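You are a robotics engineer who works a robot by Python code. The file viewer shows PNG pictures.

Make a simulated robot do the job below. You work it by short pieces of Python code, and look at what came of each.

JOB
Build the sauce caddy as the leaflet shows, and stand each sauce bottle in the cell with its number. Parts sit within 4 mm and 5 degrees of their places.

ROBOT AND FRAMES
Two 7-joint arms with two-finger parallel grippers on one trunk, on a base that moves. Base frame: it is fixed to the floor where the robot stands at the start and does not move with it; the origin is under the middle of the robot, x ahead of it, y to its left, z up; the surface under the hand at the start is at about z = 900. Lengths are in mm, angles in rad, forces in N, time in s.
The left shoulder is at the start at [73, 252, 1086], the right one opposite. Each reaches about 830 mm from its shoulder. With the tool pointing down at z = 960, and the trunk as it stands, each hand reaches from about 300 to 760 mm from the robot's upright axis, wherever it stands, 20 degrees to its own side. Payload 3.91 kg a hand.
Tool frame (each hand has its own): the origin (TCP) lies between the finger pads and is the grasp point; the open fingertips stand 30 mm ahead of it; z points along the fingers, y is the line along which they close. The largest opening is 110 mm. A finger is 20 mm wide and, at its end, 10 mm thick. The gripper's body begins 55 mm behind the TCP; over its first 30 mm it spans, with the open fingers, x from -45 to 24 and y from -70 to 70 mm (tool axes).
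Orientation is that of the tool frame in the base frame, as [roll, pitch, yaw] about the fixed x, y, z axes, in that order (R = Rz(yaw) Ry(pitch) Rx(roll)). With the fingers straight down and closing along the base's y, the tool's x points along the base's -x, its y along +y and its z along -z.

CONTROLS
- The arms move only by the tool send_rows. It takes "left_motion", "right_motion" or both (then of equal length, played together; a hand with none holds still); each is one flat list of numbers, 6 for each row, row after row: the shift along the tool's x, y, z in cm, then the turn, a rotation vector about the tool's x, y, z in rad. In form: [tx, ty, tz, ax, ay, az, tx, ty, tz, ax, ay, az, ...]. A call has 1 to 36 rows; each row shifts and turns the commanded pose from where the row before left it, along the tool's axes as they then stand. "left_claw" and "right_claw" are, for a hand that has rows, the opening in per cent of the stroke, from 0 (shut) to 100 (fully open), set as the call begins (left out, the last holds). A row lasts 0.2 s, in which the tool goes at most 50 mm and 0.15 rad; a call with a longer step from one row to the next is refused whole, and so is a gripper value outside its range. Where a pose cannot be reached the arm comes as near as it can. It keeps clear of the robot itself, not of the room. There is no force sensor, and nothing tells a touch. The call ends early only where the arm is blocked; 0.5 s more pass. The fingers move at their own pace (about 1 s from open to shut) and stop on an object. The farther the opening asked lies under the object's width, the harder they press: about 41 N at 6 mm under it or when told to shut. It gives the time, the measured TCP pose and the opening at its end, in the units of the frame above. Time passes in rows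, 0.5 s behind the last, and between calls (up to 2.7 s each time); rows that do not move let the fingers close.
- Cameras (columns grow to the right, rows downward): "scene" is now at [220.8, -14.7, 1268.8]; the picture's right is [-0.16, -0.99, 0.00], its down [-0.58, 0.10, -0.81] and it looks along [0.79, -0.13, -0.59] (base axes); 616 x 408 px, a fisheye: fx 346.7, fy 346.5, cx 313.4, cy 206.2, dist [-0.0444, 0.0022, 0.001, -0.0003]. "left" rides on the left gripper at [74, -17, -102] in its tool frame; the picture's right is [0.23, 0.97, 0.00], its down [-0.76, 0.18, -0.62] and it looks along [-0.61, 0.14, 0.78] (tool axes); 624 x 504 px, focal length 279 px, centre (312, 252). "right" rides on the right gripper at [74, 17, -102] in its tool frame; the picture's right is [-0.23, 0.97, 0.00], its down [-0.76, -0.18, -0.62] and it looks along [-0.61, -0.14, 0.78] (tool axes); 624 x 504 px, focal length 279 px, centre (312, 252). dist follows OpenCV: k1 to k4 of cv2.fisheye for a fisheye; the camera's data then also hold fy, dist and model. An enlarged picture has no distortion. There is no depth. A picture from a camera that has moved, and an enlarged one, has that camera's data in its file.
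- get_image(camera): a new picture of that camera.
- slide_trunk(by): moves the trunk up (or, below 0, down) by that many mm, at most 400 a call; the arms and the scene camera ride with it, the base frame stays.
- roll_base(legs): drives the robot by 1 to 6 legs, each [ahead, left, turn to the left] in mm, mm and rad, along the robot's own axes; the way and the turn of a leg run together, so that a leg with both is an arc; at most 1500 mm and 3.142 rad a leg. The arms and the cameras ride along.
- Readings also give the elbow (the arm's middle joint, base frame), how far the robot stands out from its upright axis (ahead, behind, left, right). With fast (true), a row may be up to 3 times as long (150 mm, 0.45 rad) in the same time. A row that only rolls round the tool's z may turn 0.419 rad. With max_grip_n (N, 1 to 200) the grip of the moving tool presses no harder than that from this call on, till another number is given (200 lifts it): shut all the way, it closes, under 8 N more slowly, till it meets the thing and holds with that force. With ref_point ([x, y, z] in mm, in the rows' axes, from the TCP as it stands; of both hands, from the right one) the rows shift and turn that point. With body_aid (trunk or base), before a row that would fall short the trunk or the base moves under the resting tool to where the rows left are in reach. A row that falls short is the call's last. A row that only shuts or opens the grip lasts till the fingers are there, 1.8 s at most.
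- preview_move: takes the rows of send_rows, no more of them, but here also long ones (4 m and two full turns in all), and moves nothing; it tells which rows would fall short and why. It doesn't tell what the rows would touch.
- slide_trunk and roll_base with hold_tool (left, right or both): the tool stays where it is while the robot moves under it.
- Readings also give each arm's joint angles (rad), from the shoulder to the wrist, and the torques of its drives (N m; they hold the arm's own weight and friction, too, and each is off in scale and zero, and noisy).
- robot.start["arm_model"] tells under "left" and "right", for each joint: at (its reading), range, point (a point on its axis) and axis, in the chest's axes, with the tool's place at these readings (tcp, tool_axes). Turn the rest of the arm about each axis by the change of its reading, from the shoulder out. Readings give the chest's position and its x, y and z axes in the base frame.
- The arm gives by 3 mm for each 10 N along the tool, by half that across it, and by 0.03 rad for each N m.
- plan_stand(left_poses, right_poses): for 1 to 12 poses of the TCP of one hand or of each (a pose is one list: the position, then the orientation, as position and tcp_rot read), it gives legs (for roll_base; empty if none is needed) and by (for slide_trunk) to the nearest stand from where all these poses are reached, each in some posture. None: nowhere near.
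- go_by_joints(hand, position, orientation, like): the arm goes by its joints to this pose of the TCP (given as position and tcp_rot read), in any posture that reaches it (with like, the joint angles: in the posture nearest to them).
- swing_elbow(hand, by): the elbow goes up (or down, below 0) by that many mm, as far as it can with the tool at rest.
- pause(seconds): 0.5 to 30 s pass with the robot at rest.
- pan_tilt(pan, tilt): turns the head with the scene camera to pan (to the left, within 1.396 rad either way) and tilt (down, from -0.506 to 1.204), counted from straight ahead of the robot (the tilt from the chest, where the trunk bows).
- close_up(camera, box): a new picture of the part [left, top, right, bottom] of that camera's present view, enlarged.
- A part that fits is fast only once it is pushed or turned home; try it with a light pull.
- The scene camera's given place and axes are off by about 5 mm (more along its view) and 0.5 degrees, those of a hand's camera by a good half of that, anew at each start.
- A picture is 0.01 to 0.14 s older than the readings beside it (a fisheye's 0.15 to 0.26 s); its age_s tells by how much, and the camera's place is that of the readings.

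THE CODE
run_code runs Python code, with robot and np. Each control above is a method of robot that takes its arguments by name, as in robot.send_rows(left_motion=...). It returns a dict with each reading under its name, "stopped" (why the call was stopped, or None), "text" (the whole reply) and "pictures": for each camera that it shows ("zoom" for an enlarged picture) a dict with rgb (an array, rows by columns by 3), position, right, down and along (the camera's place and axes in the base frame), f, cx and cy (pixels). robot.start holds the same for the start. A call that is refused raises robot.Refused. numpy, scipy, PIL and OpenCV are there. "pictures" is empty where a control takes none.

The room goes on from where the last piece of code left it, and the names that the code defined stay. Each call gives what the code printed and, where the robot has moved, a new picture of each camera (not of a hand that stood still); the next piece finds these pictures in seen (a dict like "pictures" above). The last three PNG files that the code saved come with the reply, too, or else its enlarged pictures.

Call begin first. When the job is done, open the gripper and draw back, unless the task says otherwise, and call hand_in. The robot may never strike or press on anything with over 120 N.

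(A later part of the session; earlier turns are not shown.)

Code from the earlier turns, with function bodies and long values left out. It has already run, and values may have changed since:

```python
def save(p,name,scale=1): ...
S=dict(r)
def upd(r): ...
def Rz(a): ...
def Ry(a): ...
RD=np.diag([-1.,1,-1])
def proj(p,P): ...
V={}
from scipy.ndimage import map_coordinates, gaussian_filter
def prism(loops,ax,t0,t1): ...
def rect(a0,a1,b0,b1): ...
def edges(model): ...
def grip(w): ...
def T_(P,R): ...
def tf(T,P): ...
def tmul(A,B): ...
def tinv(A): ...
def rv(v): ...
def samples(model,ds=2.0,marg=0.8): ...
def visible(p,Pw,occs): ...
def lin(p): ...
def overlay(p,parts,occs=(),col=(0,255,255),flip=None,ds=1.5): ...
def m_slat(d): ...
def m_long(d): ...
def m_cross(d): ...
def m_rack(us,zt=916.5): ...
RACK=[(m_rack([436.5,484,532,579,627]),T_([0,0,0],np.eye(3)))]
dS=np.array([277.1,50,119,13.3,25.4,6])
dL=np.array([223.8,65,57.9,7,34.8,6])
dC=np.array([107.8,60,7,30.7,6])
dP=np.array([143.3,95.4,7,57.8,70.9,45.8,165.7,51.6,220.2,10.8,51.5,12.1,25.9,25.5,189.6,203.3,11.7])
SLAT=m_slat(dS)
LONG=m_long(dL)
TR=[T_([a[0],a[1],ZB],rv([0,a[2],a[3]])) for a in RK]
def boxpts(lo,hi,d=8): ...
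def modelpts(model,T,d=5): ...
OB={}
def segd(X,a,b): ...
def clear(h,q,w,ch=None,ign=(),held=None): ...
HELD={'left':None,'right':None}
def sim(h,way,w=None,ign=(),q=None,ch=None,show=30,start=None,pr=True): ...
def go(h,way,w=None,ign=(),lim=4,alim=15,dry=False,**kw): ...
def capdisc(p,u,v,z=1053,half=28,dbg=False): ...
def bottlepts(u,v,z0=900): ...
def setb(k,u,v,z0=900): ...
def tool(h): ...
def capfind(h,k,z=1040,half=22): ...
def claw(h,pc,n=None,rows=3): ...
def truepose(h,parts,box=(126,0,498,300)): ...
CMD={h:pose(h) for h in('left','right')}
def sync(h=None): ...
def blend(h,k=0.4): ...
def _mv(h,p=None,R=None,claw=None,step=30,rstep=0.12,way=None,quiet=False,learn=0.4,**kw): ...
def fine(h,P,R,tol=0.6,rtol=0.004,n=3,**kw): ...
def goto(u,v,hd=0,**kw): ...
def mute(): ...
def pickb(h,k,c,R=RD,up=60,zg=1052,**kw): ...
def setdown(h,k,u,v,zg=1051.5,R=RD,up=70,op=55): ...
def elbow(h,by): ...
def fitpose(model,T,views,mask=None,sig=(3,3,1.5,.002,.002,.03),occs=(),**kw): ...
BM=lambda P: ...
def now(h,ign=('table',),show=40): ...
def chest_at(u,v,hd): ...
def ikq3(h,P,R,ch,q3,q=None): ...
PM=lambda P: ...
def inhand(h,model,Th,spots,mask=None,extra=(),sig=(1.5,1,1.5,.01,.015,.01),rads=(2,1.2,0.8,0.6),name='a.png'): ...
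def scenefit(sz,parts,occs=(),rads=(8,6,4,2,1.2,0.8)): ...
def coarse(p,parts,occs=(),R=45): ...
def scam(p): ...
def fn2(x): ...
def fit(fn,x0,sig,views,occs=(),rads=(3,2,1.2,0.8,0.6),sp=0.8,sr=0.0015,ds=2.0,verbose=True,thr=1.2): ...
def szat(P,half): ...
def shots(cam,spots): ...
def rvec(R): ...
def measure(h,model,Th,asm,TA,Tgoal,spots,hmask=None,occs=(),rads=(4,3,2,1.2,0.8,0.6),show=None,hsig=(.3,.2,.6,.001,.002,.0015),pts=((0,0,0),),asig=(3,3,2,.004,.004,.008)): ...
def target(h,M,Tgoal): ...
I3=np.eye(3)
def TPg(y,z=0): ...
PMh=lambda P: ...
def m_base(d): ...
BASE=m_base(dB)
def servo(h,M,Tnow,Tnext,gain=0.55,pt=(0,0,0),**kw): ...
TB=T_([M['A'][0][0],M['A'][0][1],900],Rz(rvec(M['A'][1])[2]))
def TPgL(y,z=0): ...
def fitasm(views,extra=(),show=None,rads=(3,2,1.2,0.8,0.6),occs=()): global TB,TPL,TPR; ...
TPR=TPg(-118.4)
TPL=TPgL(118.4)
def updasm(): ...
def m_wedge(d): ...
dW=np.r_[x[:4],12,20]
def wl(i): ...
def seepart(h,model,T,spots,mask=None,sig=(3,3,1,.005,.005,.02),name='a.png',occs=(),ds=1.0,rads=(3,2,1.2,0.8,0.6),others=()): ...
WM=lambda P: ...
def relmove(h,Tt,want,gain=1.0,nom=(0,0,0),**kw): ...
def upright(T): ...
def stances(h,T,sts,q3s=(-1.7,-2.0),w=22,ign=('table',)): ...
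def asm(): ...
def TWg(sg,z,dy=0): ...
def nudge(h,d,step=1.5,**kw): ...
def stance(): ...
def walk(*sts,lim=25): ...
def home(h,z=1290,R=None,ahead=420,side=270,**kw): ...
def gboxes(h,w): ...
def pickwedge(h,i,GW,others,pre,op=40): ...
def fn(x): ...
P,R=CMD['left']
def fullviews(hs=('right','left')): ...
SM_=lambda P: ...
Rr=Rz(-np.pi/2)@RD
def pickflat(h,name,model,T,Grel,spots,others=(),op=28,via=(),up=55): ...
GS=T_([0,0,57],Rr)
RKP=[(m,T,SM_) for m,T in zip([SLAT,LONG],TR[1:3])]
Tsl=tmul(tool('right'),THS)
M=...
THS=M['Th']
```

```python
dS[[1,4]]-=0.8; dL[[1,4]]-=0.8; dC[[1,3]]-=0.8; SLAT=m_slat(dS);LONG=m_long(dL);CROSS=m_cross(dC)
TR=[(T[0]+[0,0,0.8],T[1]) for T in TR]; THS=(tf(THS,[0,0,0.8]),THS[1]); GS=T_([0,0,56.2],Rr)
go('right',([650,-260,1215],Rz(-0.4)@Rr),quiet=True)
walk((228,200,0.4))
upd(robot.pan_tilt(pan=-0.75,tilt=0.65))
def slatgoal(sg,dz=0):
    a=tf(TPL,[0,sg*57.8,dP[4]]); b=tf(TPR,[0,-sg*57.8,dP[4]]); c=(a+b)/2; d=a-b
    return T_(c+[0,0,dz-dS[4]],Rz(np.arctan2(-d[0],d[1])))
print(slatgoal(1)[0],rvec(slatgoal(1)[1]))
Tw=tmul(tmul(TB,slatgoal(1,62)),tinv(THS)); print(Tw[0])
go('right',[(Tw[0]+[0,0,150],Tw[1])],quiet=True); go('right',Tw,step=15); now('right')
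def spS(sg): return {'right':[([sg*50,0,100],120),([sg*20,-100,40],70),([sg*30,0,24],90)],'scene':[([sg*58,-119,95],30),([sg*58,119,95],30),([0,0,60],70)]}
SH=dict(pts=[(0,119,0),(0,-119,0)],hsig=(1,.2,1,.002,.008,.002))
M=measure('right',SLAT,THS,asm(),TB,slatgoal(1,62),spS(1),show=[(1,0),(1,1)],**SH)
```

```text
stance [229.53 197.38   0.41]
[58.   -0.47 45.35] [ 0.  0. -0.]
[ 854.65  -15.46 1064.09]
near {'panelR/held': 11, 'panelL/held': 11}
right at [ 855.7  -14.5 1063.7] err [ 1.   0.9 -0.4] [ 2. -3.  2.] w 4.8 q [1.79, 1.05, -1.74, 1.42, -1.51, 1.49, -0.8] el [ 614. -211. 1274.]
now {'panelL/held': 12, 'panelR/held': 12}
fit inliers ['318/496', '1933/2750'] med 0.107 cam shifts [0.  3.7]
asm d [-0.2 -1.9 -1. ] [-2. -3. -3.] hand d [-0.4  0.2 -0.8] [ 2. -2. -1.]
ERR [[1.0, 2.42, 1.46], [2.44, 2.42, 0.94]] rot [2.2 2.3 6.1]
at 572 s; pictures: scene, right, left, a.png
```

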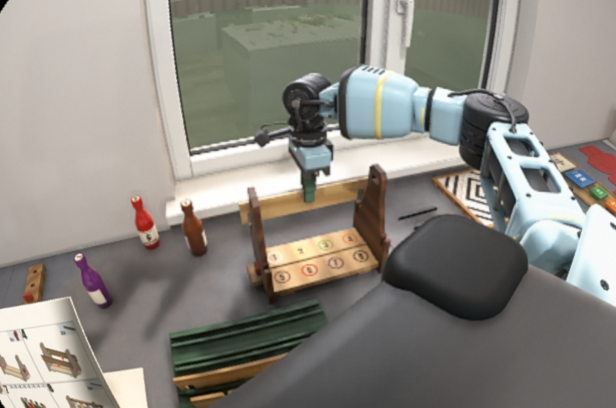

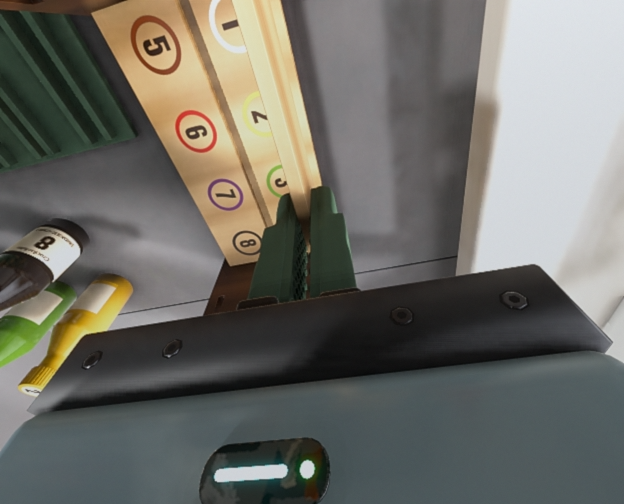

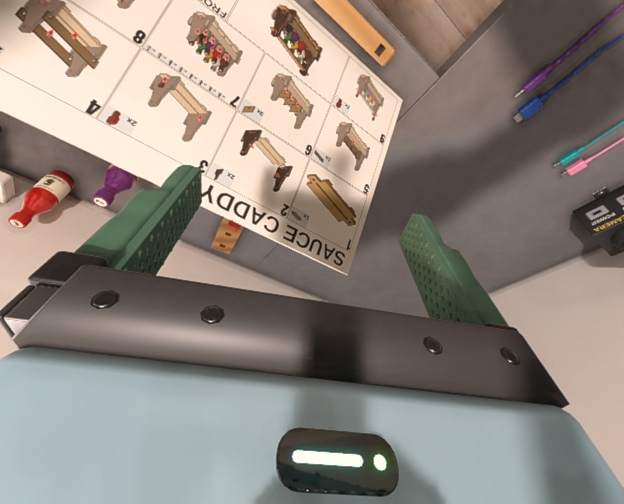

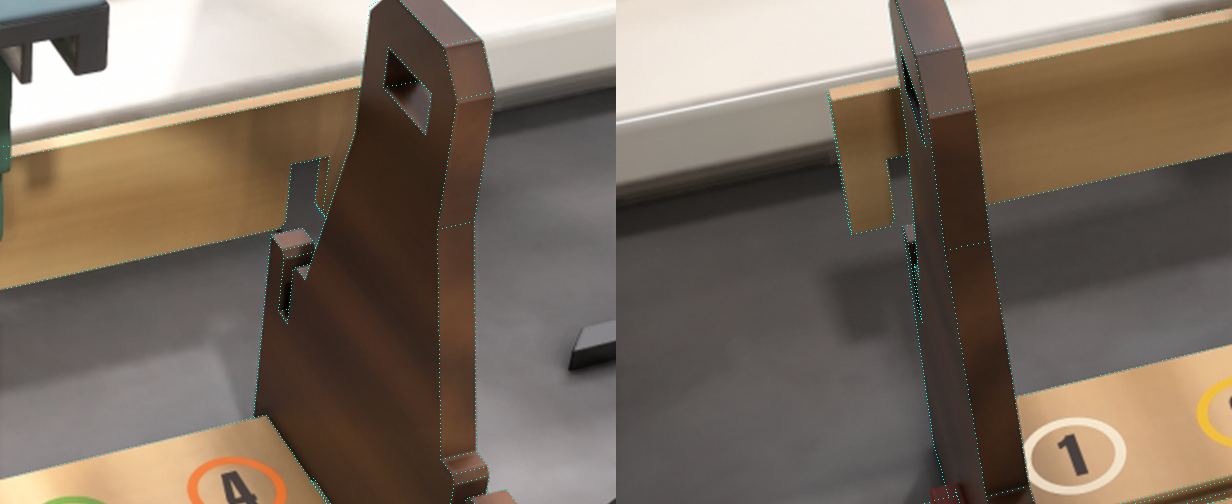

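```python
THS=M['Th']; SH['hsig']=(.4,.1,.4,.001,.004,.001)
def errs(M,T,pts): return np.array([tf(M['rel'],P)-tf(T,P) for P in pts])
def settle(h,model,Th,T,spots,kw,tol=0.45,n=4,pt=(0,0,0),gain=0.6,M=None,ztol=1.0):
    for i in range(n+1):
        if M is None or i>0: M=measure(h,model,Th,asm(),TB,T,spots,**kw)
        e=errs(M,T,kw['pts'])
        if (np.abs(e[:,:2]).max()<tol and np.abs(e[:,2]-e[:,2].mean()).max()<ztol) or i==n: return M
        servo(h,M,T,T,gain=gain,pt=pt,quiet=True)
servo('right',M,slatgoal(1,62),slatgoal(1,53),gain=0.85,step=4)
M=settle('right',SLAT,THS,slatgoal(1,53),spS(1),SH,tol=0.8)
servo('right',M,slatgoal(1,53),slatgoal(1,28),gain=0.5,step=4)
M=settle('right',SLAT,THS,slatgoal(1,28),spS(1),dict(SH,show=[(1,0),(1,1)]),tol=0.5)
```

```text
right at [ 854.1  -16.3 1054.7] err [0.5 0.8 0.8] [ 3.  1. -1.] w 4.8 q [1.77, 1.06, -1.74, 1.43, -1.51, 1.47, -0.79] el [ 615. -211. 1272.]
fit inliers ['300/466', '1901/2694'] med 0.104 cam shifts [0.  2.4]
asm d [ 0.1 -1.7 -0.5] [-2. -1. -2.] hand d [0.1 0.  0.1] [ 0.  1. -0.]
ERR [[-0.14, 0.6, 1.06], [-0.69, 0.61, 0.32]] rot [ 3.1  2.2 -2.3]
right at [ 853.6  -17.8 1028.3] err [-0.2 -0.4 -0.2] [ 5.  3. -2.] w 4.8 q [1.73, 1.05, -1.75, 1.43, -1.53, 1.42, -0.79] el [ 616. -211. 1261.]
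fit inliers ['274/386', '1793/2546'] med 0.104 cam shifts [0.  3.9]
asm d [ 0.7 -2.2 -1.8] [-2. -2. -2.] hand d [ 0.1 -0.   0.2] [1. 1. 0.]
ERR [[-1.28, -0.34, 0.85], [-1.79, -0.33, 0.12]] rot [ 3.1  2.7 -2.1]
fit inliers ['271/395', '1810/2575'] med 0.098 cam shifts [0.  2.9]
asm d [ 0.2 -1.6 -1.4] [-5.  1. -1.] hand d [ 0.1  0.  -0.1] [0. 4. 0.]
ERR [[0.18, -0.3, 1.25], [-0.99, -0.29, 0.98]] rot [ 1.1  1.8 -4.9]
fit inliers ['275/394', '1816/2595'] med 0.101 cam shifts [0. 3.]
asm d [ 0.1 -1.5 -0.6] [-1. -2. -2.] hand d [ 0.1 -0.   0.4] [ 0.  2. -0.]
ERR [[-0.87, 0.57, -1.23], [0.6, 0.57, -0.1]] rot [-4.7  4.2  6.2]
fit inliers ['286/404', '1822/2581'] med 0.102 cam shifts [0.  2.6]
asm d [ 0.5 -2.7 -1.1] [-1. -0. -2.] hand d [ 0.3 -0.   0.5] [-0.  6. -0.]
ERR [[0.03, 0.37, 0.71], [0.54, 0.37, -0.05]] rot [ 3.2 -5.1  2.1]
fit inliers ['282/398', '1834/2575'] med 0.102 cam shifts [0.  4.1]
asm d [ 0.6 -2.2 -1.9] [-2. -2. -3.] hand d [-0.   0.   0.1] [ 0.  1. -0.]
ERR [[0.34, -0.41, -0.74], [0.65, -0.41, -0.32]] rot [-1.7 -2.1  1.3]
at 578 s; pictures: scene, right, m.png, a.png
```

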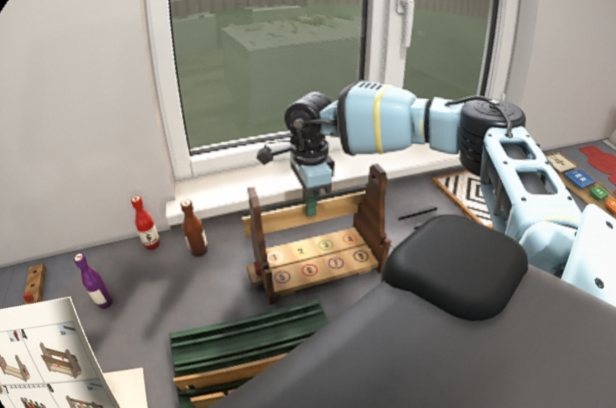

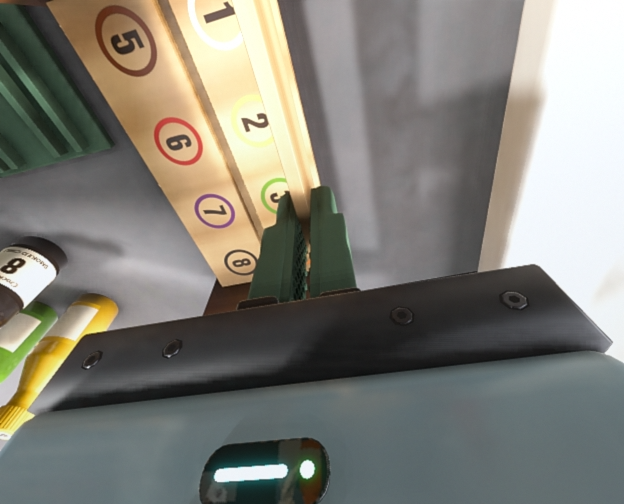

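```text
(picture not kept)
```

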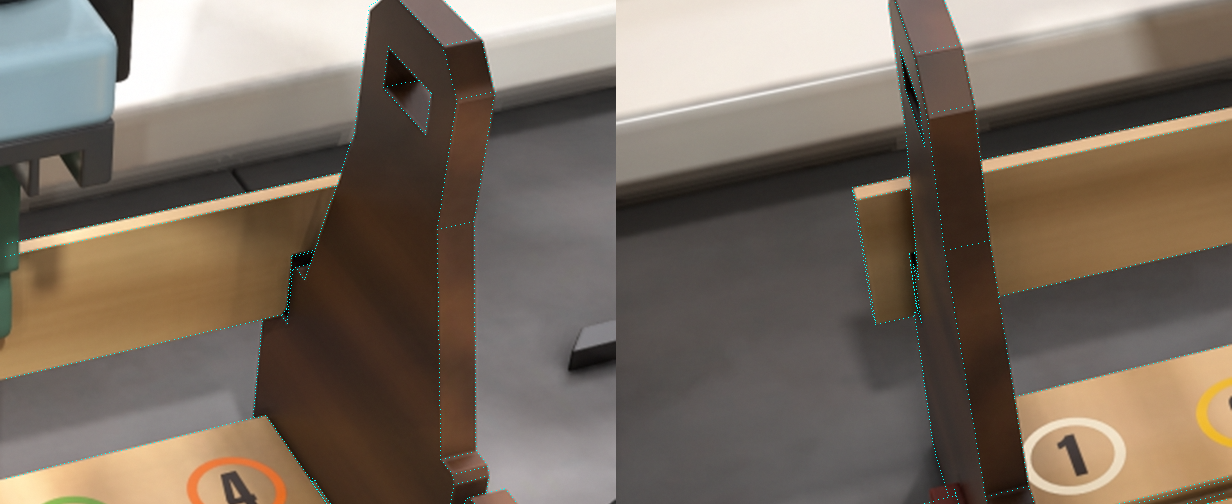

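```python
def lower(h,model,Th,goal,dzs,spots,kw,M,dz0,lagmax=1.8,step=2,show=None):
    for i,dz in enumerate(dzs):
        e=errs(M,goal(dz0),kw['pts']).mean(0)
        nudge(h,TB[1]@np.array([-0.3*e[0],-0.3*e[1],dz-dz0-(0.6*e[2] if abs(e[2])<lagmax else 0)]),step=step,quiet=True)
        M=measure(h,model,Th,asm(),TB,goal(max(dz,0)),spots,**dict(kw,show=show if i==len(dzs)-1 else None)); dz0=dz
        if errs(M,goal(max(dz,0)),kw['pts'])[:,2].max()>lagmax: print('LAG at',dz); return M,False
    return M,True
M,ok=lower('right',SLAT,THS,lambda dz:slatgoal(1,dz),[19,6,-1.5],spS(1),SH,M,28,show=[(1,0),(1,1)])
```

```text
fit inliers ['246/366', '1766/2509'] med 0.1 cam shifts [0.  3.8]
asm d [ 0.2 -1.9 -1.3] [-2. -2. -2.] hand d [ 0.   0.  -0.1] [ 1.  1. -0.]
ERR [[-0.11, -0.24, 0.53], [0.57, -0.24, 1.17]] rot [-2.7 -2.5  2.9]
fit inliers ['216/318', '1715/2501'] med 0.101 cam shifts [0.  3.2]
asm d [-0.9 -2.6 -1.3] [-2. -1. -3.] hand d [0.1 0.  0.1] [ 0.  1. -0.]
ERR [[-0.38, -0.18, -0.31], [0.03, -0.18, 0.22]] rot [-2.2 -3.1  1.7]
fit inliers ['201/297', '1608/2525'] med 0.127 cam shifts [0.  2.2]
asm d [ 0.  -1.6 -0.4] [-2. -1. -4.] hand d [ 0.  -0.   0.2] [ 0.  2. -0.]
ERR [[-0.22, 0.21, 0.47], [0.38, 0.21, -0.49]] rot [ 4.  -3.6  2.5]
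at 582 s; pictures: scene, right, m.png, a.png
```

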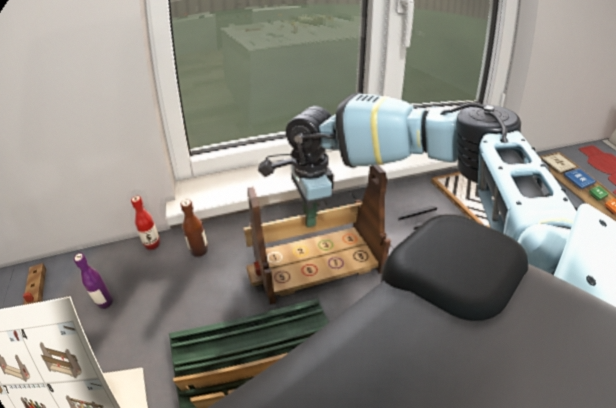

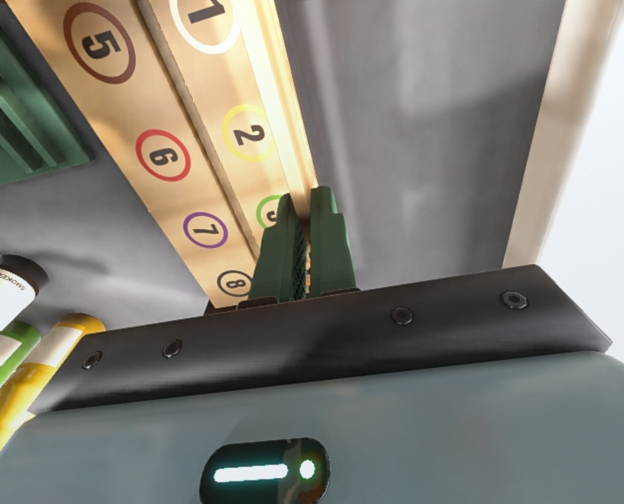

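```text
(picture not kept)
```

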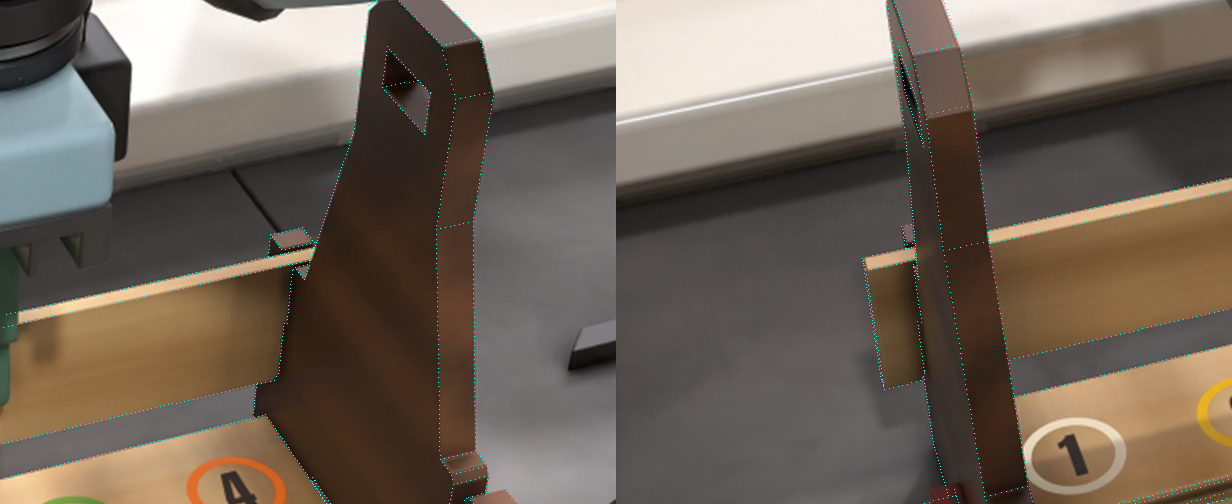

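```python
claw('right',12); claw('right',28); HELD['right']=None
PLACED=[(SLAT,slatgoal(1),lambda P:np.ones(len(P),bool))]
OB['sB']=modelpts(SLAT,tmul(TB,slatgoal(1)))
_asm=asm
def asm(): return _asm()+PLACED
P,R=CMD['right']; _mv('right',P+[0,0,45],R,step=10,quiet=True); go('right',(P+[-10,0,200],R),quiet=True)
THS=pickflat('right','slatF',SLAT,TR[1],GS,[([0,0,45],130),([0,-40,45],70)],others=[(LONG,TR[2],SM_),(CROSS,TR[3],SM_)],via=[([680,60,1210],Rr),([580,165,1150],Rr)],up=90)
print(THS[0],rvec(THS[1]@Rr))
```

```text
right width 12.8
right width 30.9
right at [ 577.3  167.7 1039.8] err [0.5 0.8 0.5] [ 0.  1. -6.] w 30.9 q [1.82, 0.77, -1.83, 2.29, -1.61, 1.38, 0.35] el [ 650. -129. 1286.]
fit inliers ['300/346'] med 0.054 cam shifts [0.]
d [-0.48 -1.07 -0.2 ] [-1.  -0.7  0.3] sd [0.15 0.08 0.24]
sim right err 0.0 q [1.68, 0.74, -1.93, 2.24, -1.82, 1.29, 0.36] el [ 655. -118. 1247.] {'long/finger': 9, 'rack/finger': 17}
corr [-1.02 -1.83 -0.67]
right at [576.3 166.4 994.6] err [-0.1  0.4  0.6] [0. 1. 1.] w 30.9 q [1.74, 0.76, -1.9, 2.27, -1.73, 1.32, 0.35] el [ 657. -121. 1262.]
fit inliers ['158/192'] med 0.079 cam shifts [0.]
d [-0.02 -0.42  0.26] [ 0.3 -2.2  1.1] sd [0.21 0.13 0.29]
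corr [ 0.05 -0.9  -0.27]
right at [574.8 166.3 963.8] err [-1.6  0.8 -0. ] [0. 2. 3.] w 30.9 q [1.68, 0.74, -1.94, 2.24, -1.81, 1.29, 0.36] el [ 656. -116. 1249.]
fit inliers ['81/96'] med 0.088 cam shifts [0.]
d [-0.53 -0.42  0.24] [ 0.1  0.4 -0.2] sd [0.27 0.23 0.36]
grasp err [-0.99  1.22 -0.78]
right width 4.9
right at [ 576.   166.  1054.5] err [-0.1  0.4  0.1] [-1.  2.  0.] w 4.9 q [1.86, 0.78, -1.81, 2.31, -1.56, 1.4, 0.34] el [ 650. -131. 1296.]
[-1.22  1.09 55.42] [-0. -0.  0.]
at 598 s; pictures: scene, right, m.png
```

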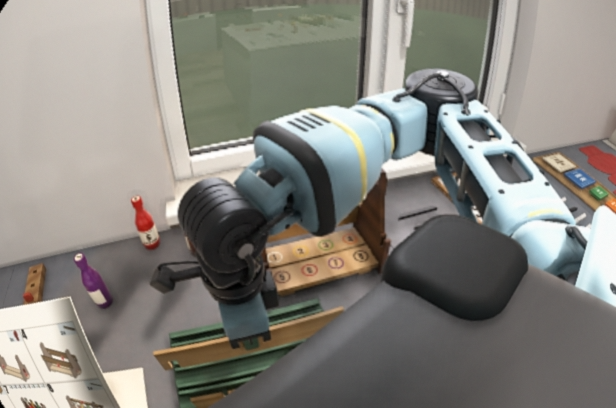

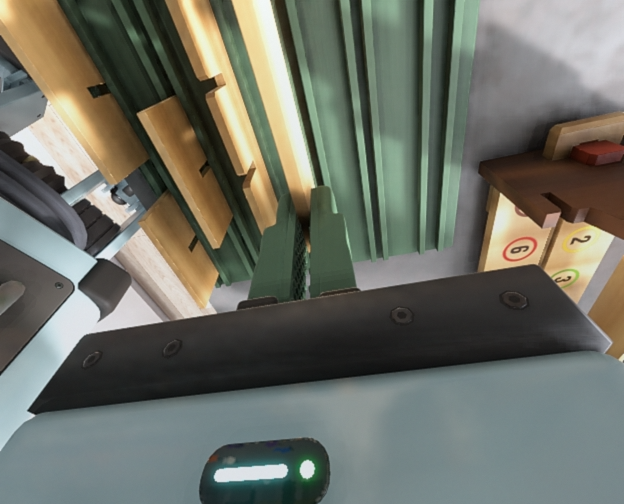

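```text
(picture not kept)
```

```python
THS=(THS[0]*[1,0,1]+[0,0.2,0],Rr.T@rv([0,0,0])); HELD['right']=([-141,-4,5],[141,4,56])
go('right',[([585,150,1150],Rr),([680,50,1210],Rr)],quiet=True)
walk((228,110,0.08))
upd(robot.pan_tilt(pan=-0.3,tilt=0.7))
Tw=tmul(tmul(TB,slatgoal(-1,62)),tinv(THS)); print(Tw[0])
go('right',[(Tw[0]+[-10,0,145],Tw[1])],quiet=True); go('right',Tw,step=15); now('right')
SH2=dict(SH,hsig=(1.5,.4,1.5,.004,.01,.003))
M=measure('right',SLAT,THS,asm(),TB,slatgoal(-1,62),spS(-1),show=[(1,0),(1,1)],**SH2)
```

```text
stance [228.62 107.99   0.08]
[ 738.88  -13.5  1062.84]
near {'panelR/held': 11, 'panelL/held': 11}
right at [ 739.5  -15.1 1063. ] err [ 0.6 -1.6  0.2] [ 5. -2. -0.] w 4.9 q [1.77, 0.54, -1.72, 1.52, -1.49, 1.46, -0.53] el [ 561. -267. 1283.]
now {'panelL/held': 11, 'panelR/held': 11, 'panelL/cam': 35}
fit inliers ['375/616', '1508/2459'] med 0.139 cam shifts [0.  2.1]
asm d [-0.6 -1.8  1.1] [-4. -2.  3.] hand d [-1.6  0.2  0.9] [ 5. -8.  1.]
ERR [[2.05, -1.81, -1.7], [1.02, -1.81, -1.71]] rot [ 0.1  5.5 -4.3]
at 610 s; pictures: scene, right, left, a.png
```

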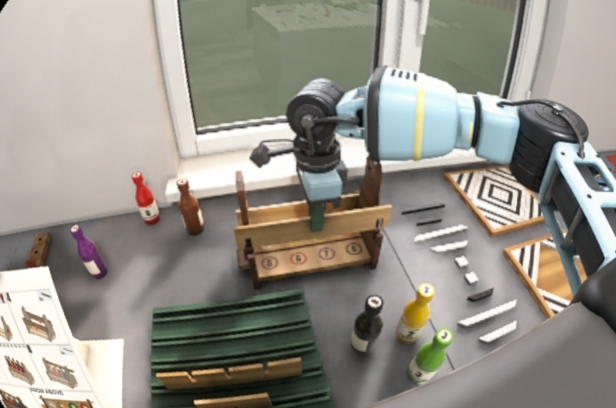

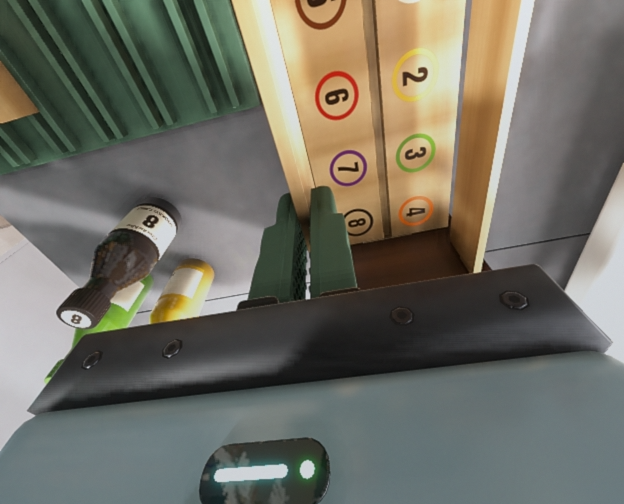

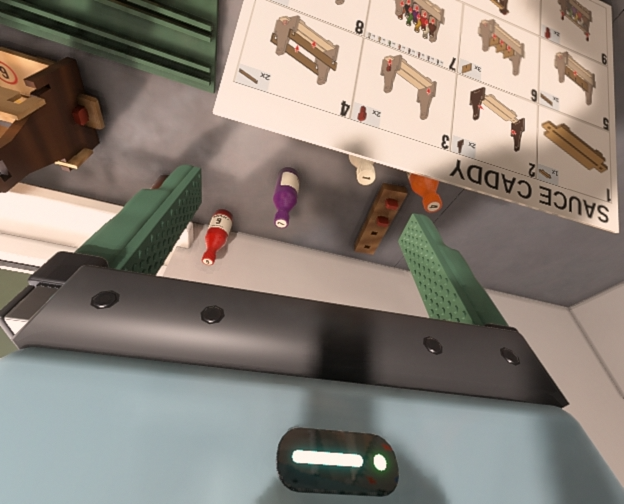

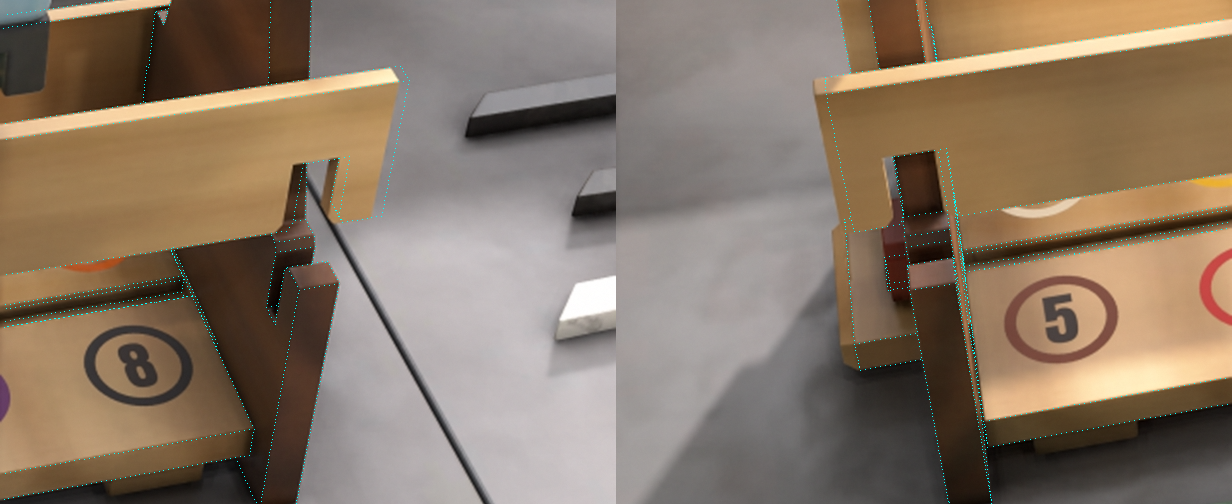

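```python
THS=(M['Th'][0]+[2.7,0,0],M['Th'][1]); TB0=TB
TB=T_(np.r_[M['A'][0][:2],900],TB[1])
M=measure('right',SLAT,THS,asm(),TB,slatgoal(-1,62),spS(-1),show=[(1,0),(1,1)],rads=(2,1.5,1.2,0.8,0.6),**SH2)
```

```text
fit inliers ['389/613', '1459/2420'] med 0.141 cam shifts [0.  1.4]
asm d [-0.   1.2  1. ] [-3. -2.  3.] hand d [-1.5  0.1  0. ] [ 2. -0.  0.]
ERR [[2.1, -1.79, -1.71], [0.92, -1.79, -1.58]] rot [-0.5  7.  -5. ]
at 610 s; pictures: a.png
```

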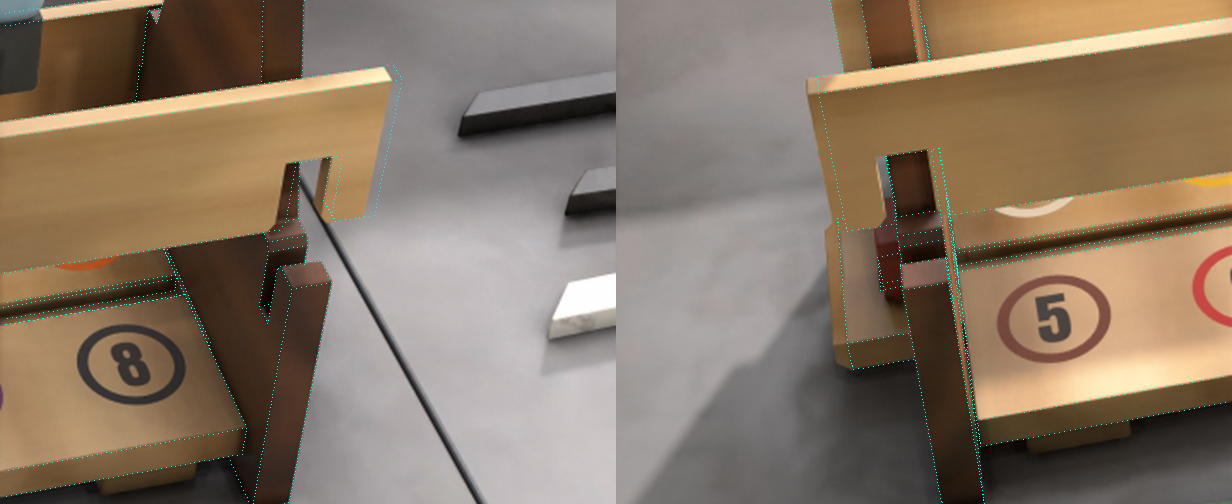

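```python
def score(parts,k,views,occs=()):
    pt=parts[k]; I,t=samples(pt[0],1.5); A,B=edges(pt[0]); L=A[I]+(B-A)[I]*t[:,None]; m=pt[2](L) if len(pt)>2 else np.ones(len(L),bool)
    Pw=tf(pt[1],L[m]); tg=(B-A)[I][m]@pt[1][1].T; tg/=np.linalg.norm(tg,axis=1)[:,None]; data=[]
    for g in views:
        for p in g:
            ok=visible(p,Pw,[(q[0],q[1]) for q in parts]+list(occs))
            if ok.sum()==0: continue
            if 'gx' not in p: p['gy'],p['gx']=np.gradient(gaussian_filter(lin(p),(.7,.7,0)),axis=(0,1))
            t2=proj(p,Pw[ok]+tg[ok])-proj(p,Pw[ok]); t2/=np.linalg.norm(t2,axis=1)[:,None]; data.append((p,Pw[ok],t2))
    def sc(d):
        s=0
        for p,P,t2 in data:
            uv=np.clip(np.round(np.nan_to_num(proj(p,P+d))).astype(int),0,[p['rgb'].shape[1]-1,p['rgb'].shape[0]-1])
            s+=np.sqrt(np.minimum(np.linalg.norm(-t2[:,1:]*p['gx'][uv[:,1],uv[:,0]]+t2[:,:1]*p['gy'][uv[:,1],uv[:,0]],axis=1),6)).sum()
        return s
    return sc
def measure(h,model,Th,asm,TA,Tgoal,spots,hmask=None,occs=(),rads=(4,3,2,1.2,0.8),show=None,hsig=(.3,.2,.6,.001,.002,.0015),pts=((0,0,0),),asig=(3,3,2,.004,.004,.008),scan=None):
    groups=[]
    for cam,sp_ in spots.items():
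        g=shots(cam,[(tf(TA,P),hf) for P,hf in sp_])
        for p in g: p['sp']=(1e-3,1e-6) if cam==h else ((3,0.005) if cam=='scene' else (2,0.004))
        groups.append(g)
    Tt=tool(h); oc=list(occs)+[(grip(S[h+'_width']),Tt)]
    def fa(x,TA): 
        A=(TA[0]+x[:3],rv(x[3:6])@TA[1]); return [(m,tmul(A,T),mk) for m,T,mk in asm]
    x,sd,groups=fit(lambda x:fa(x,TA),np.zeros(6),asig,groups,occs=oc+[(model,tmul(Tt,Th))],rads=rads,verbose=False,ds=3)
    TA1=(TA[0]+x[:3],rv(x[3:6])@TA[1]); xa=x; Th0=Th
    hp=lambda H:[(model,H)+((hmask,) if hmask else ())]
    if scan:
        parts=fa(np.zeros(6),TA1)+hp(tmul(Tt,Th)); sc=score(parts,len(parts)-1,groups,oc)
        G_=np.stack(np.meshgrid(*[np.arange(-s,s+.01,0.4) if s else [0.] for s in scan],indexing='ij'),-1).reshape(-1,3)
        d=G_[np.argmax([sc(Tt[1]@d) for d in G_])]; Th=(Th[0]+d,Th[1]); print('scan',d)
    def poses(x): return (TA1[0]+x[:3],rv(x[3:6])@TA1[1]),tmul(Tt,(rv(x[9:12])@Th[0]+x[6:9],rv(x[9:12])@Th[1]))
    f=lambda x:fa(x,TA1)+hp(poses(x)[1])
    x,sd,vw=fit(f,np.zeros(12),np.r_[asig,hsig],groups,occs=oc,rads=(1.5,1.0,0.7,0.6))
    A,H=poses(x); rel=tmul(tinv(A),H); Th1=tmul(tinv(Tt),H)
    print('asm d',(A[0]-TA[0]).round(1),(rvec(A[1]@TA[1].T)*1000).round(0),'hand d',(Th1[0]-Th0[0]).round(1),(x[9:12]*1000).round(0),
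          'ERR',[(tf(rel,P)-tf(Tgoal,P)).round(2).tolist() for P in pts],'rot',(rvec(rel[1]@Tgoal[1].T)*1000).round(1))
    if show: save(np.hstack([overlay(vw[a][b],f(x),list(occs))[:504] if vw[a][b]['rgb'].shape[0]==504 else overlay(vw[a][b],f(x),list(occs))[56:560] for a,b in show]),'a.png')
    else: mute()
    return dict(A=A,H=H,Tt=Tt,Th=Th1,rel=rel,vw=vw,parts=f(x))
TB=TB0
Tt=tool('right'); oc=[(SLAT,tmul(Tt,THS)),(grip(5),Tt)]
vw,ps=fitasm([shots('right',[(tf(TB,P),hf) for P,hf in spS(-1)['right']]),shots('scene',[(tf(TB,P),hf) for P,hf in spS(-1)['scene']]),shots('left',[(tf(TB,[0,118,60]),60)])],occs=oc+[(SLAT,tmul(TB,slatgoal(1)))])
PLACED[0]=(SLAT,slatgoal(1),PLACED[0][2])
M=measure('right',SLAT,THS,asm(),TB,slatgoal(-1,62),spS(-1),show=[(1,0),(1,1)],scan=(5.2,0,2),**SH2)
```

```text
fit inliers ['339/535', '1221/1888', '167/350'] med 0.12 cam shifts [0.9 2.6 0.6]
base [796.7 -16.6 900. ] [-0.8 -0.5  7.7]
R mortise [   0.21 -118.08   17.5 ] notches [ -57.56 -117.94   93.53] [  58.04 -118.29   93.48] slot [   0.28 -118.17  195.1 ]
L mortise [  0.43 119.34  17.99] notches [ 58.33 118.86  93.92] [-57.27 119.68  94.07] slot [  0.66 119.18 195.59]
scan [0.  0.  0.8]
fit inliers ['394/606', '1623/2387'] med 0.112 cam shifts [0.  1.4]
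asm d [-0.6  0.1  1.1] [-2. -2.  3.] hand d [0.8 0.1 0.7] [-0.  4. -3.] ERR [[1.96, 1.27, -1.84], [0.97, 1.28, -2.5]] rot [ 2.8  4.  -4.2]
at 610 s; pictures: m.png, a.png
```

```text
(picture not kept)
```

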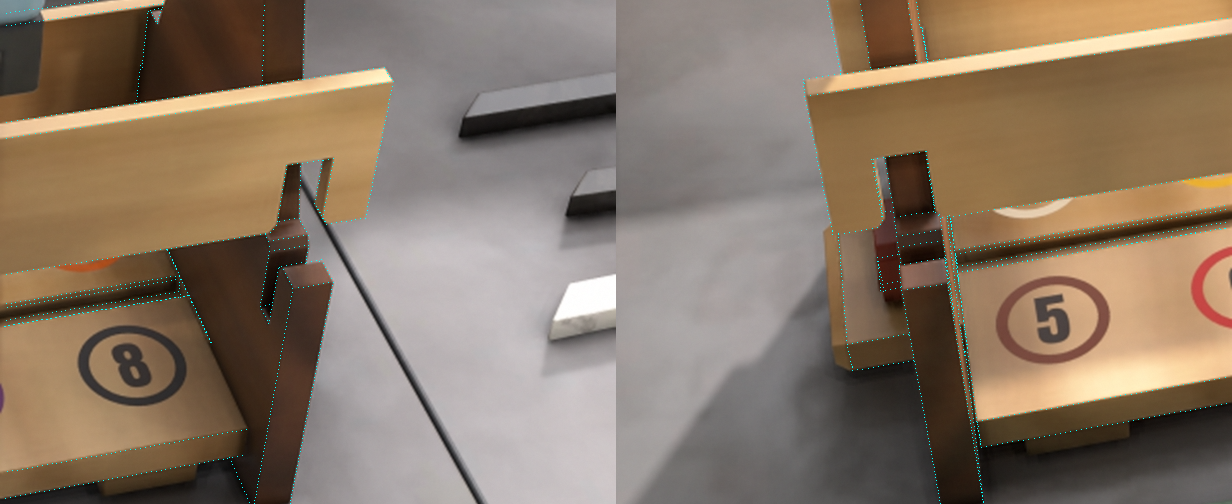

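```python
THS=M['Th']; gl=lambda dz:slatgoal(-1,dz)
servo('right',M,gl(62),gl(53),gain=0.8,step=4,quiet=True)
M=settle('right',SLAT,THS,gl(53),spS(-1),SH,tol=0.9,gain=0.5)
servo('right',M,gl(53),gl(28),gain=0.4,step=4,quiet=True)
M=settle('right',SLAT,THS,gl(28),spS(-1),SH,tol=0.75,gain=0.45,ztol=1.3)
M,ok=lower('right',SLAT,THS,gl,[19,6,-1.5],spS(-1),SH,M,28,show=[(1,0),(1,1)])
```

```text
fit inliers ['401/597', '1564/2360'] med 0.115 cam shifts [0.  2.8]
asm d [-1.1 -0.6  0.2] [-4. -2. -2.] hand d [-0.1  0.1 -0. ] [-1.  2. -1.] ERR [[-0.05, 1.01, 1.96], [0.25, 1.02, 0.24]] rot [7.2 2.1 1.3]
fit inliers ['409/598', '1624/2437'] med 0.112 cam shifts [0.  1.3]
asm d [-1.5 -0.8 -0. ] [-4.  0.  1.] hand d [-0.2  0.1 -0.1] [-0.  0.  0.] ERR [[-1.05, 0.22, 0.38], [0.36, 0.22, 1.27]] rot [-3.7  2.8  5.9]
fit inliers ['421/594', '1612/2427'] med 0.115 cam shifts [0.  1.3]
asm d [-0.9  0.  -0.1] [-3.  0.  1.] hand d [-0.   0.1  0. ] [-0.  1. -0.] ERR [[0.07, 0.32, -1.0], [-0.66, 0.32, 0.13]] rot [-4.7  2.9 -3.1]
fit inliers ['381/523', '1274/1830'] med 0.101 cam shifts [0.  2.9]
asm d [-1.1 -0.6 -0.1] [-4.  0. -1.] hand d [-0.1  0.  -0.2] [-0.  3.  0.] ERR [[0.25, 0.87, 1.02], [0.03, 0.88, -0.34]] rot [ 5.7  0.7 -0.9]
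fit inliers ['371/527', '1194/1793'] med 0.101 cam shifts [0.  0.7]
asm d [-0.1 -2.9 -1.2] [-2.  2. -2.] hand d [ 0.2 -0.   0.1] [-0.  4.  0.] ERR [[-0.73, 1.93, 2.16], [-0.81, 1.94, 0.69]] rot [ 6.2 -1.9 -0.4]
fit inliers ['395/528', '1190/1782'] med 0.103 cam shifts [0.  1.3]
asm d [-0.2 -3.4 -1.3] [-2.  3. -2.] hand d [ 0.3 -0.   0.3] [0. 5. 0.] ERR [[-0.74, 1.71, 0.68], [-0.62, 1.72, 1.7]] rot [-4.3 -9.1  0.5]
fit inliers ['361/524', '1256/1898'] med 0.106 cam shifts [0.  0.9]
asm d [ 0.1 -1.2 -1.2] [-0.  3.  1.] hand d [ 0.5 -0.   0.3] [0. 5. 0.] ERR [[-0.05, 0.46, 0.24], [-0.32, 0.47, 0.86]] rot [-2.6  1.3 -1.1]
fit inliers ['395/510', '1159/1779'] med 0.118 cam shifts [0.  1.8]
asm d [-0.2 -2.7 -2.1] [8. 6. 2.] hand d [ 0.5 -0.   0.3] [-0.  8.  1.] ERR [[0.11, 3.08, -0.59], [-0.73, 3.09, 1.28]] rot [-7.9 -2.2 -3.5]
fit inliers ['249/374', '1067/1830'] med 0.139 cam shifts [0.  0.6]
asm d [-0.5 -3.  -1.5] [7. 4. 5.] hand d [ 0.3 -0.  -0. ] [-0.  5.  0.] ERR [[0.52, 3.15, 0.13], [-0.95, 3.17, 2.32]] rot [-9.2 -0.8 -6.2]
LAG at 6
at 620 s; pictures: scene, right, m.png
```

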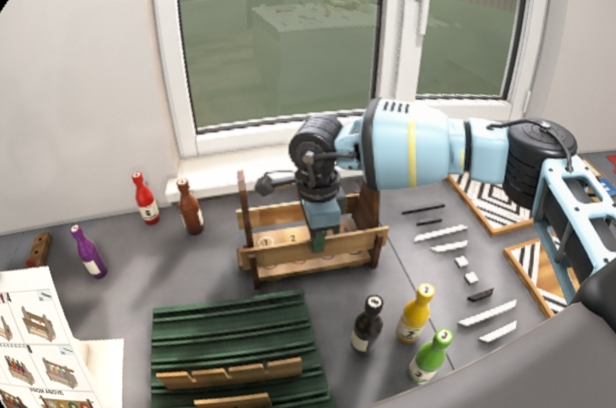

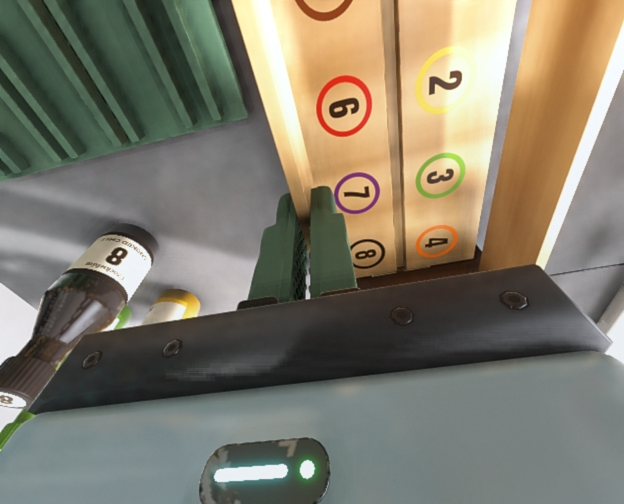

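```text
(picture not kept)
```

```python
vw=M['vw']
save(np.vstack([np.hstack([overlay(vw[1][0],M['parts'])[100:520],overlay(vw[1][1],M['parts'])[100:520]])]),'a.png')
print(tool('right')[0]-CMD['right'][0],S['right_joint torques'])
```

```text
[-0.61  1.88  2.11] [13.21, 0.84, 7.38, -0.46, -0.04, 0.11, -0.18]
at 620 s; pictures: a.png
```

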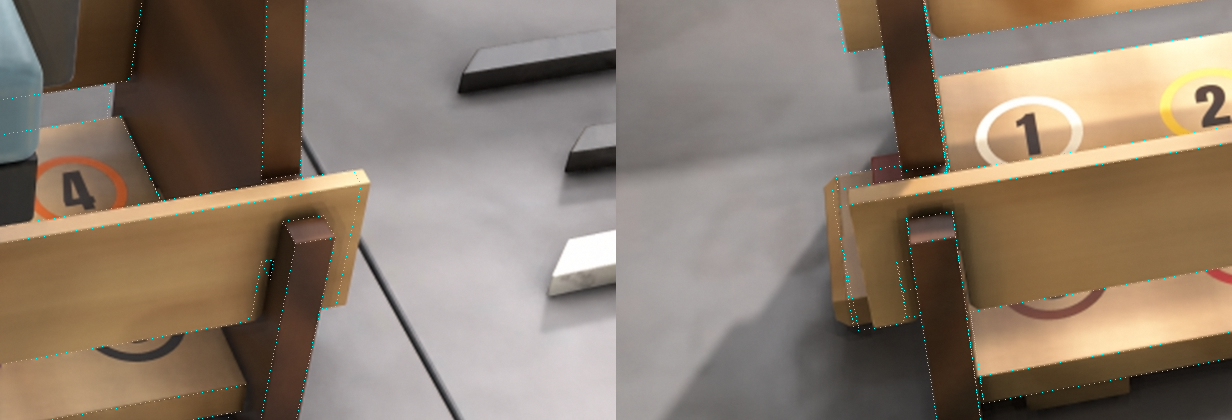

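```python
nudge('right',[-0.3,1.6,0])
SH3=dict(SH,hsig=(3,.1,.6,.001,.004,.001),scan=(5.2,0,0))
M=measure('right',SLAT,THS,asm(),TB,gl(6),spS(-1),**SH3)
dz=errs(M,gl(0),SH['pts'])[:,2]; print(dz)
nudge('right',[0,0,-dz.mean()-1.2],step=1.5)
M=measure('right',SLAT,THS,asm(),TB,gl(0),spS(-1),show=[(1,0),(1,1)],**SH3)
```

```text
right at [ 738.8  -16.8 1007.4] err [0.3 0.4 1.4] [-1.  3. -1.] w 4.9 q [1.68, 0.53, -1.76, 1.5, -1.56, 1.39, -0.53] el [ 564. -263. 1253.]
scan [-0.4  0.   0. ]
fit inliers ['237/368', '1184/1898'] med 0.145 cam shifts [0.  0.5]
asm d [-0.5 -1.4 -0.3] [-1.  3.  4.] hand d [-0.1  0.  -0.5] [-0.  1. -0.] ERR [[0.78, 0.6, -0.86], [-0.19, 0.61, 0.5]] rot [-5.7  0.5 -4.1]
[5.14 6.5 ]
right at [ 738.7  -16.1 1000.4] err [0.2 1.2 1.4] [ 5.  3. -1.] w 4.9 q [1.67, 0.53, -1.76, 1.5, -1.57, 1.37, -0.53] el [ 563. -264. 1249.]
scan [1.2 0.  0. ]
fit inliers ['221/336', '1200/1940'] med 0.14 cam shifts [0.  0.8]
asm d [-0.7  1.3 -0.8] [-1.  3.  4.] hand d [ 1.5  0.  -0.7] [-1.  0. -1.] ERR [[0.97, 0.65, -0.63], [-0.04, 0.65, -0.36]] rot [-1.1  0.8 -4.2]
at 622 s; pictures: scene, right, m.png, a.png
```

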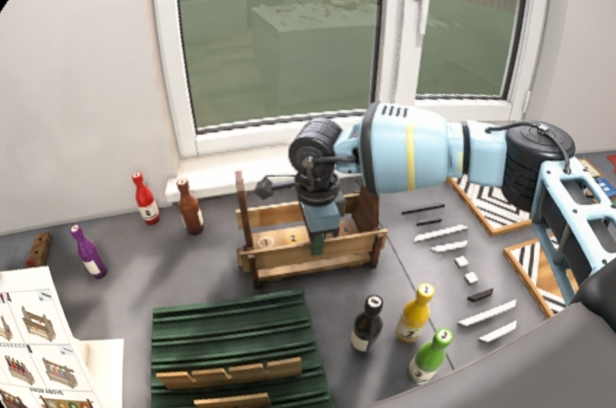

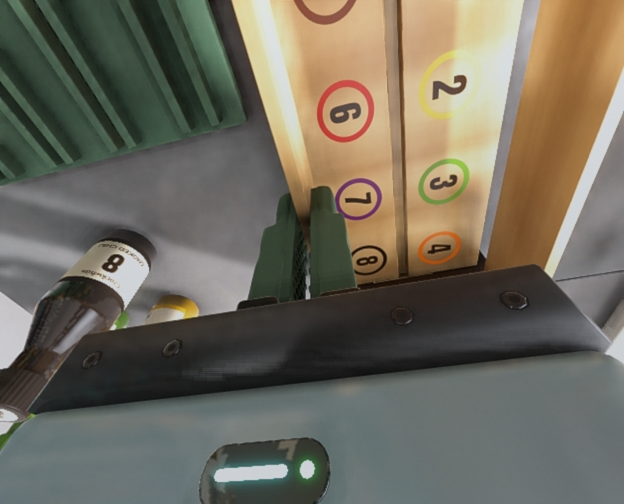

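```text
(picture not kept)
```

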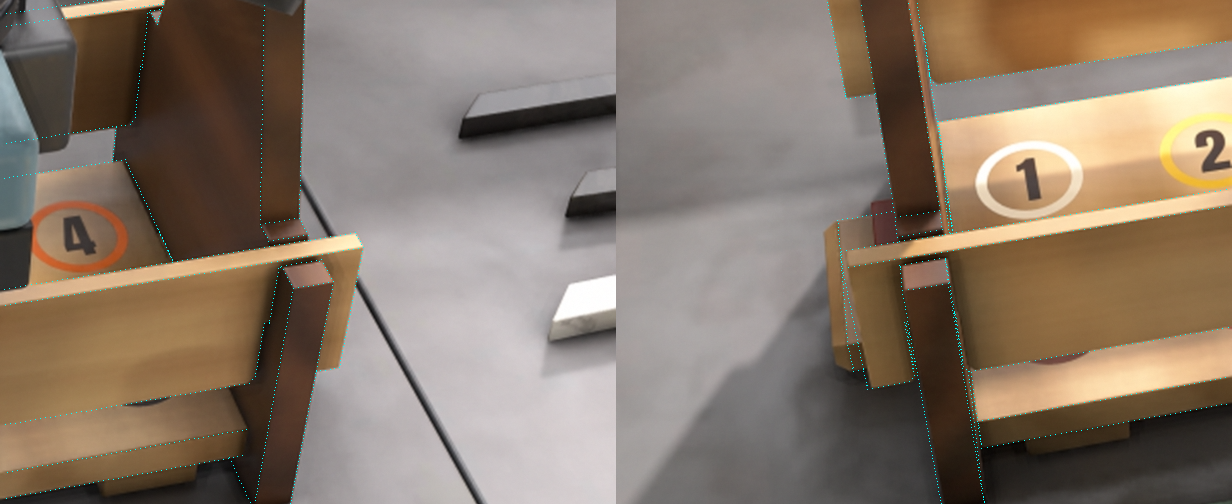

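```python
claw('right',12); claw('right',28); HELD['right']=None
ALLM=lambda P:np.ones(len(P),bool)
PLACED.append((SLAT,slatgoal(-1),ALLM)); OB['sF']=modelpts(SLAT,tmul(TB,slatgoal(-1)))
P,R=CMD['right']; _mv('right',P+[0,0,45],R,step=10,quiet=True); go('right',[(P+[0,0,130],R),(P+[50,-30,150],R)],claw=60,quiet=True)
def m_rings(cx,py,ro,ri):
    a=np.linspace(0,2*np.pi,21)[:-1]; k=1/np.cos(np.pi/20)
    return [prism([np.c_[sx*cx+r*k*np.cos(a),sy*py+r*k*np.sin(a)] for r in(ro,ri)],(0,1,2),24.2,24.21) for sx in(-1,1) for sy in(-1.5,-.5,.5,1.5)]
g=shots('right',[(tf(TB,[0,-50,24]),70),(tf(TB,[0,20,24]),80),(tf(TB,[0,-118,90]),90)])
gs=shots('scene',[(tf(TB,[0,-110,90]),48),(tf(TB,[0,110,90]),48),(tf(TB,[0,0,30]),45)])
def fn(x): 
    A=T_([x[4],x[5],900],Rz(x[6])); return [(BASE,A),(m_rings(*x[:4]),A)]
x,sd,vw=fit(fn,[29,58,16.5,13.5,795.8,-14.8,0],[1,.5,2,2,1,1,.003],[V['j'],V['k'][:2],V['i']],rads=(3,2,1.2,.8,.6)); print(x)
save(overlay(vw[1][0],fn(x),ds=1),'a.png')
```

```text
right width 12.8
right width 30.7
fit inliers ['844/1022', '1117/1285', '291/313'] med 0.068 cam shifts [1.2 0.5 0.7]
[ 28.9   57.8   16.51  13.17 795.73 -14.61  -0.  ]
at 628 s; pictures: scene, right, a.png
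```

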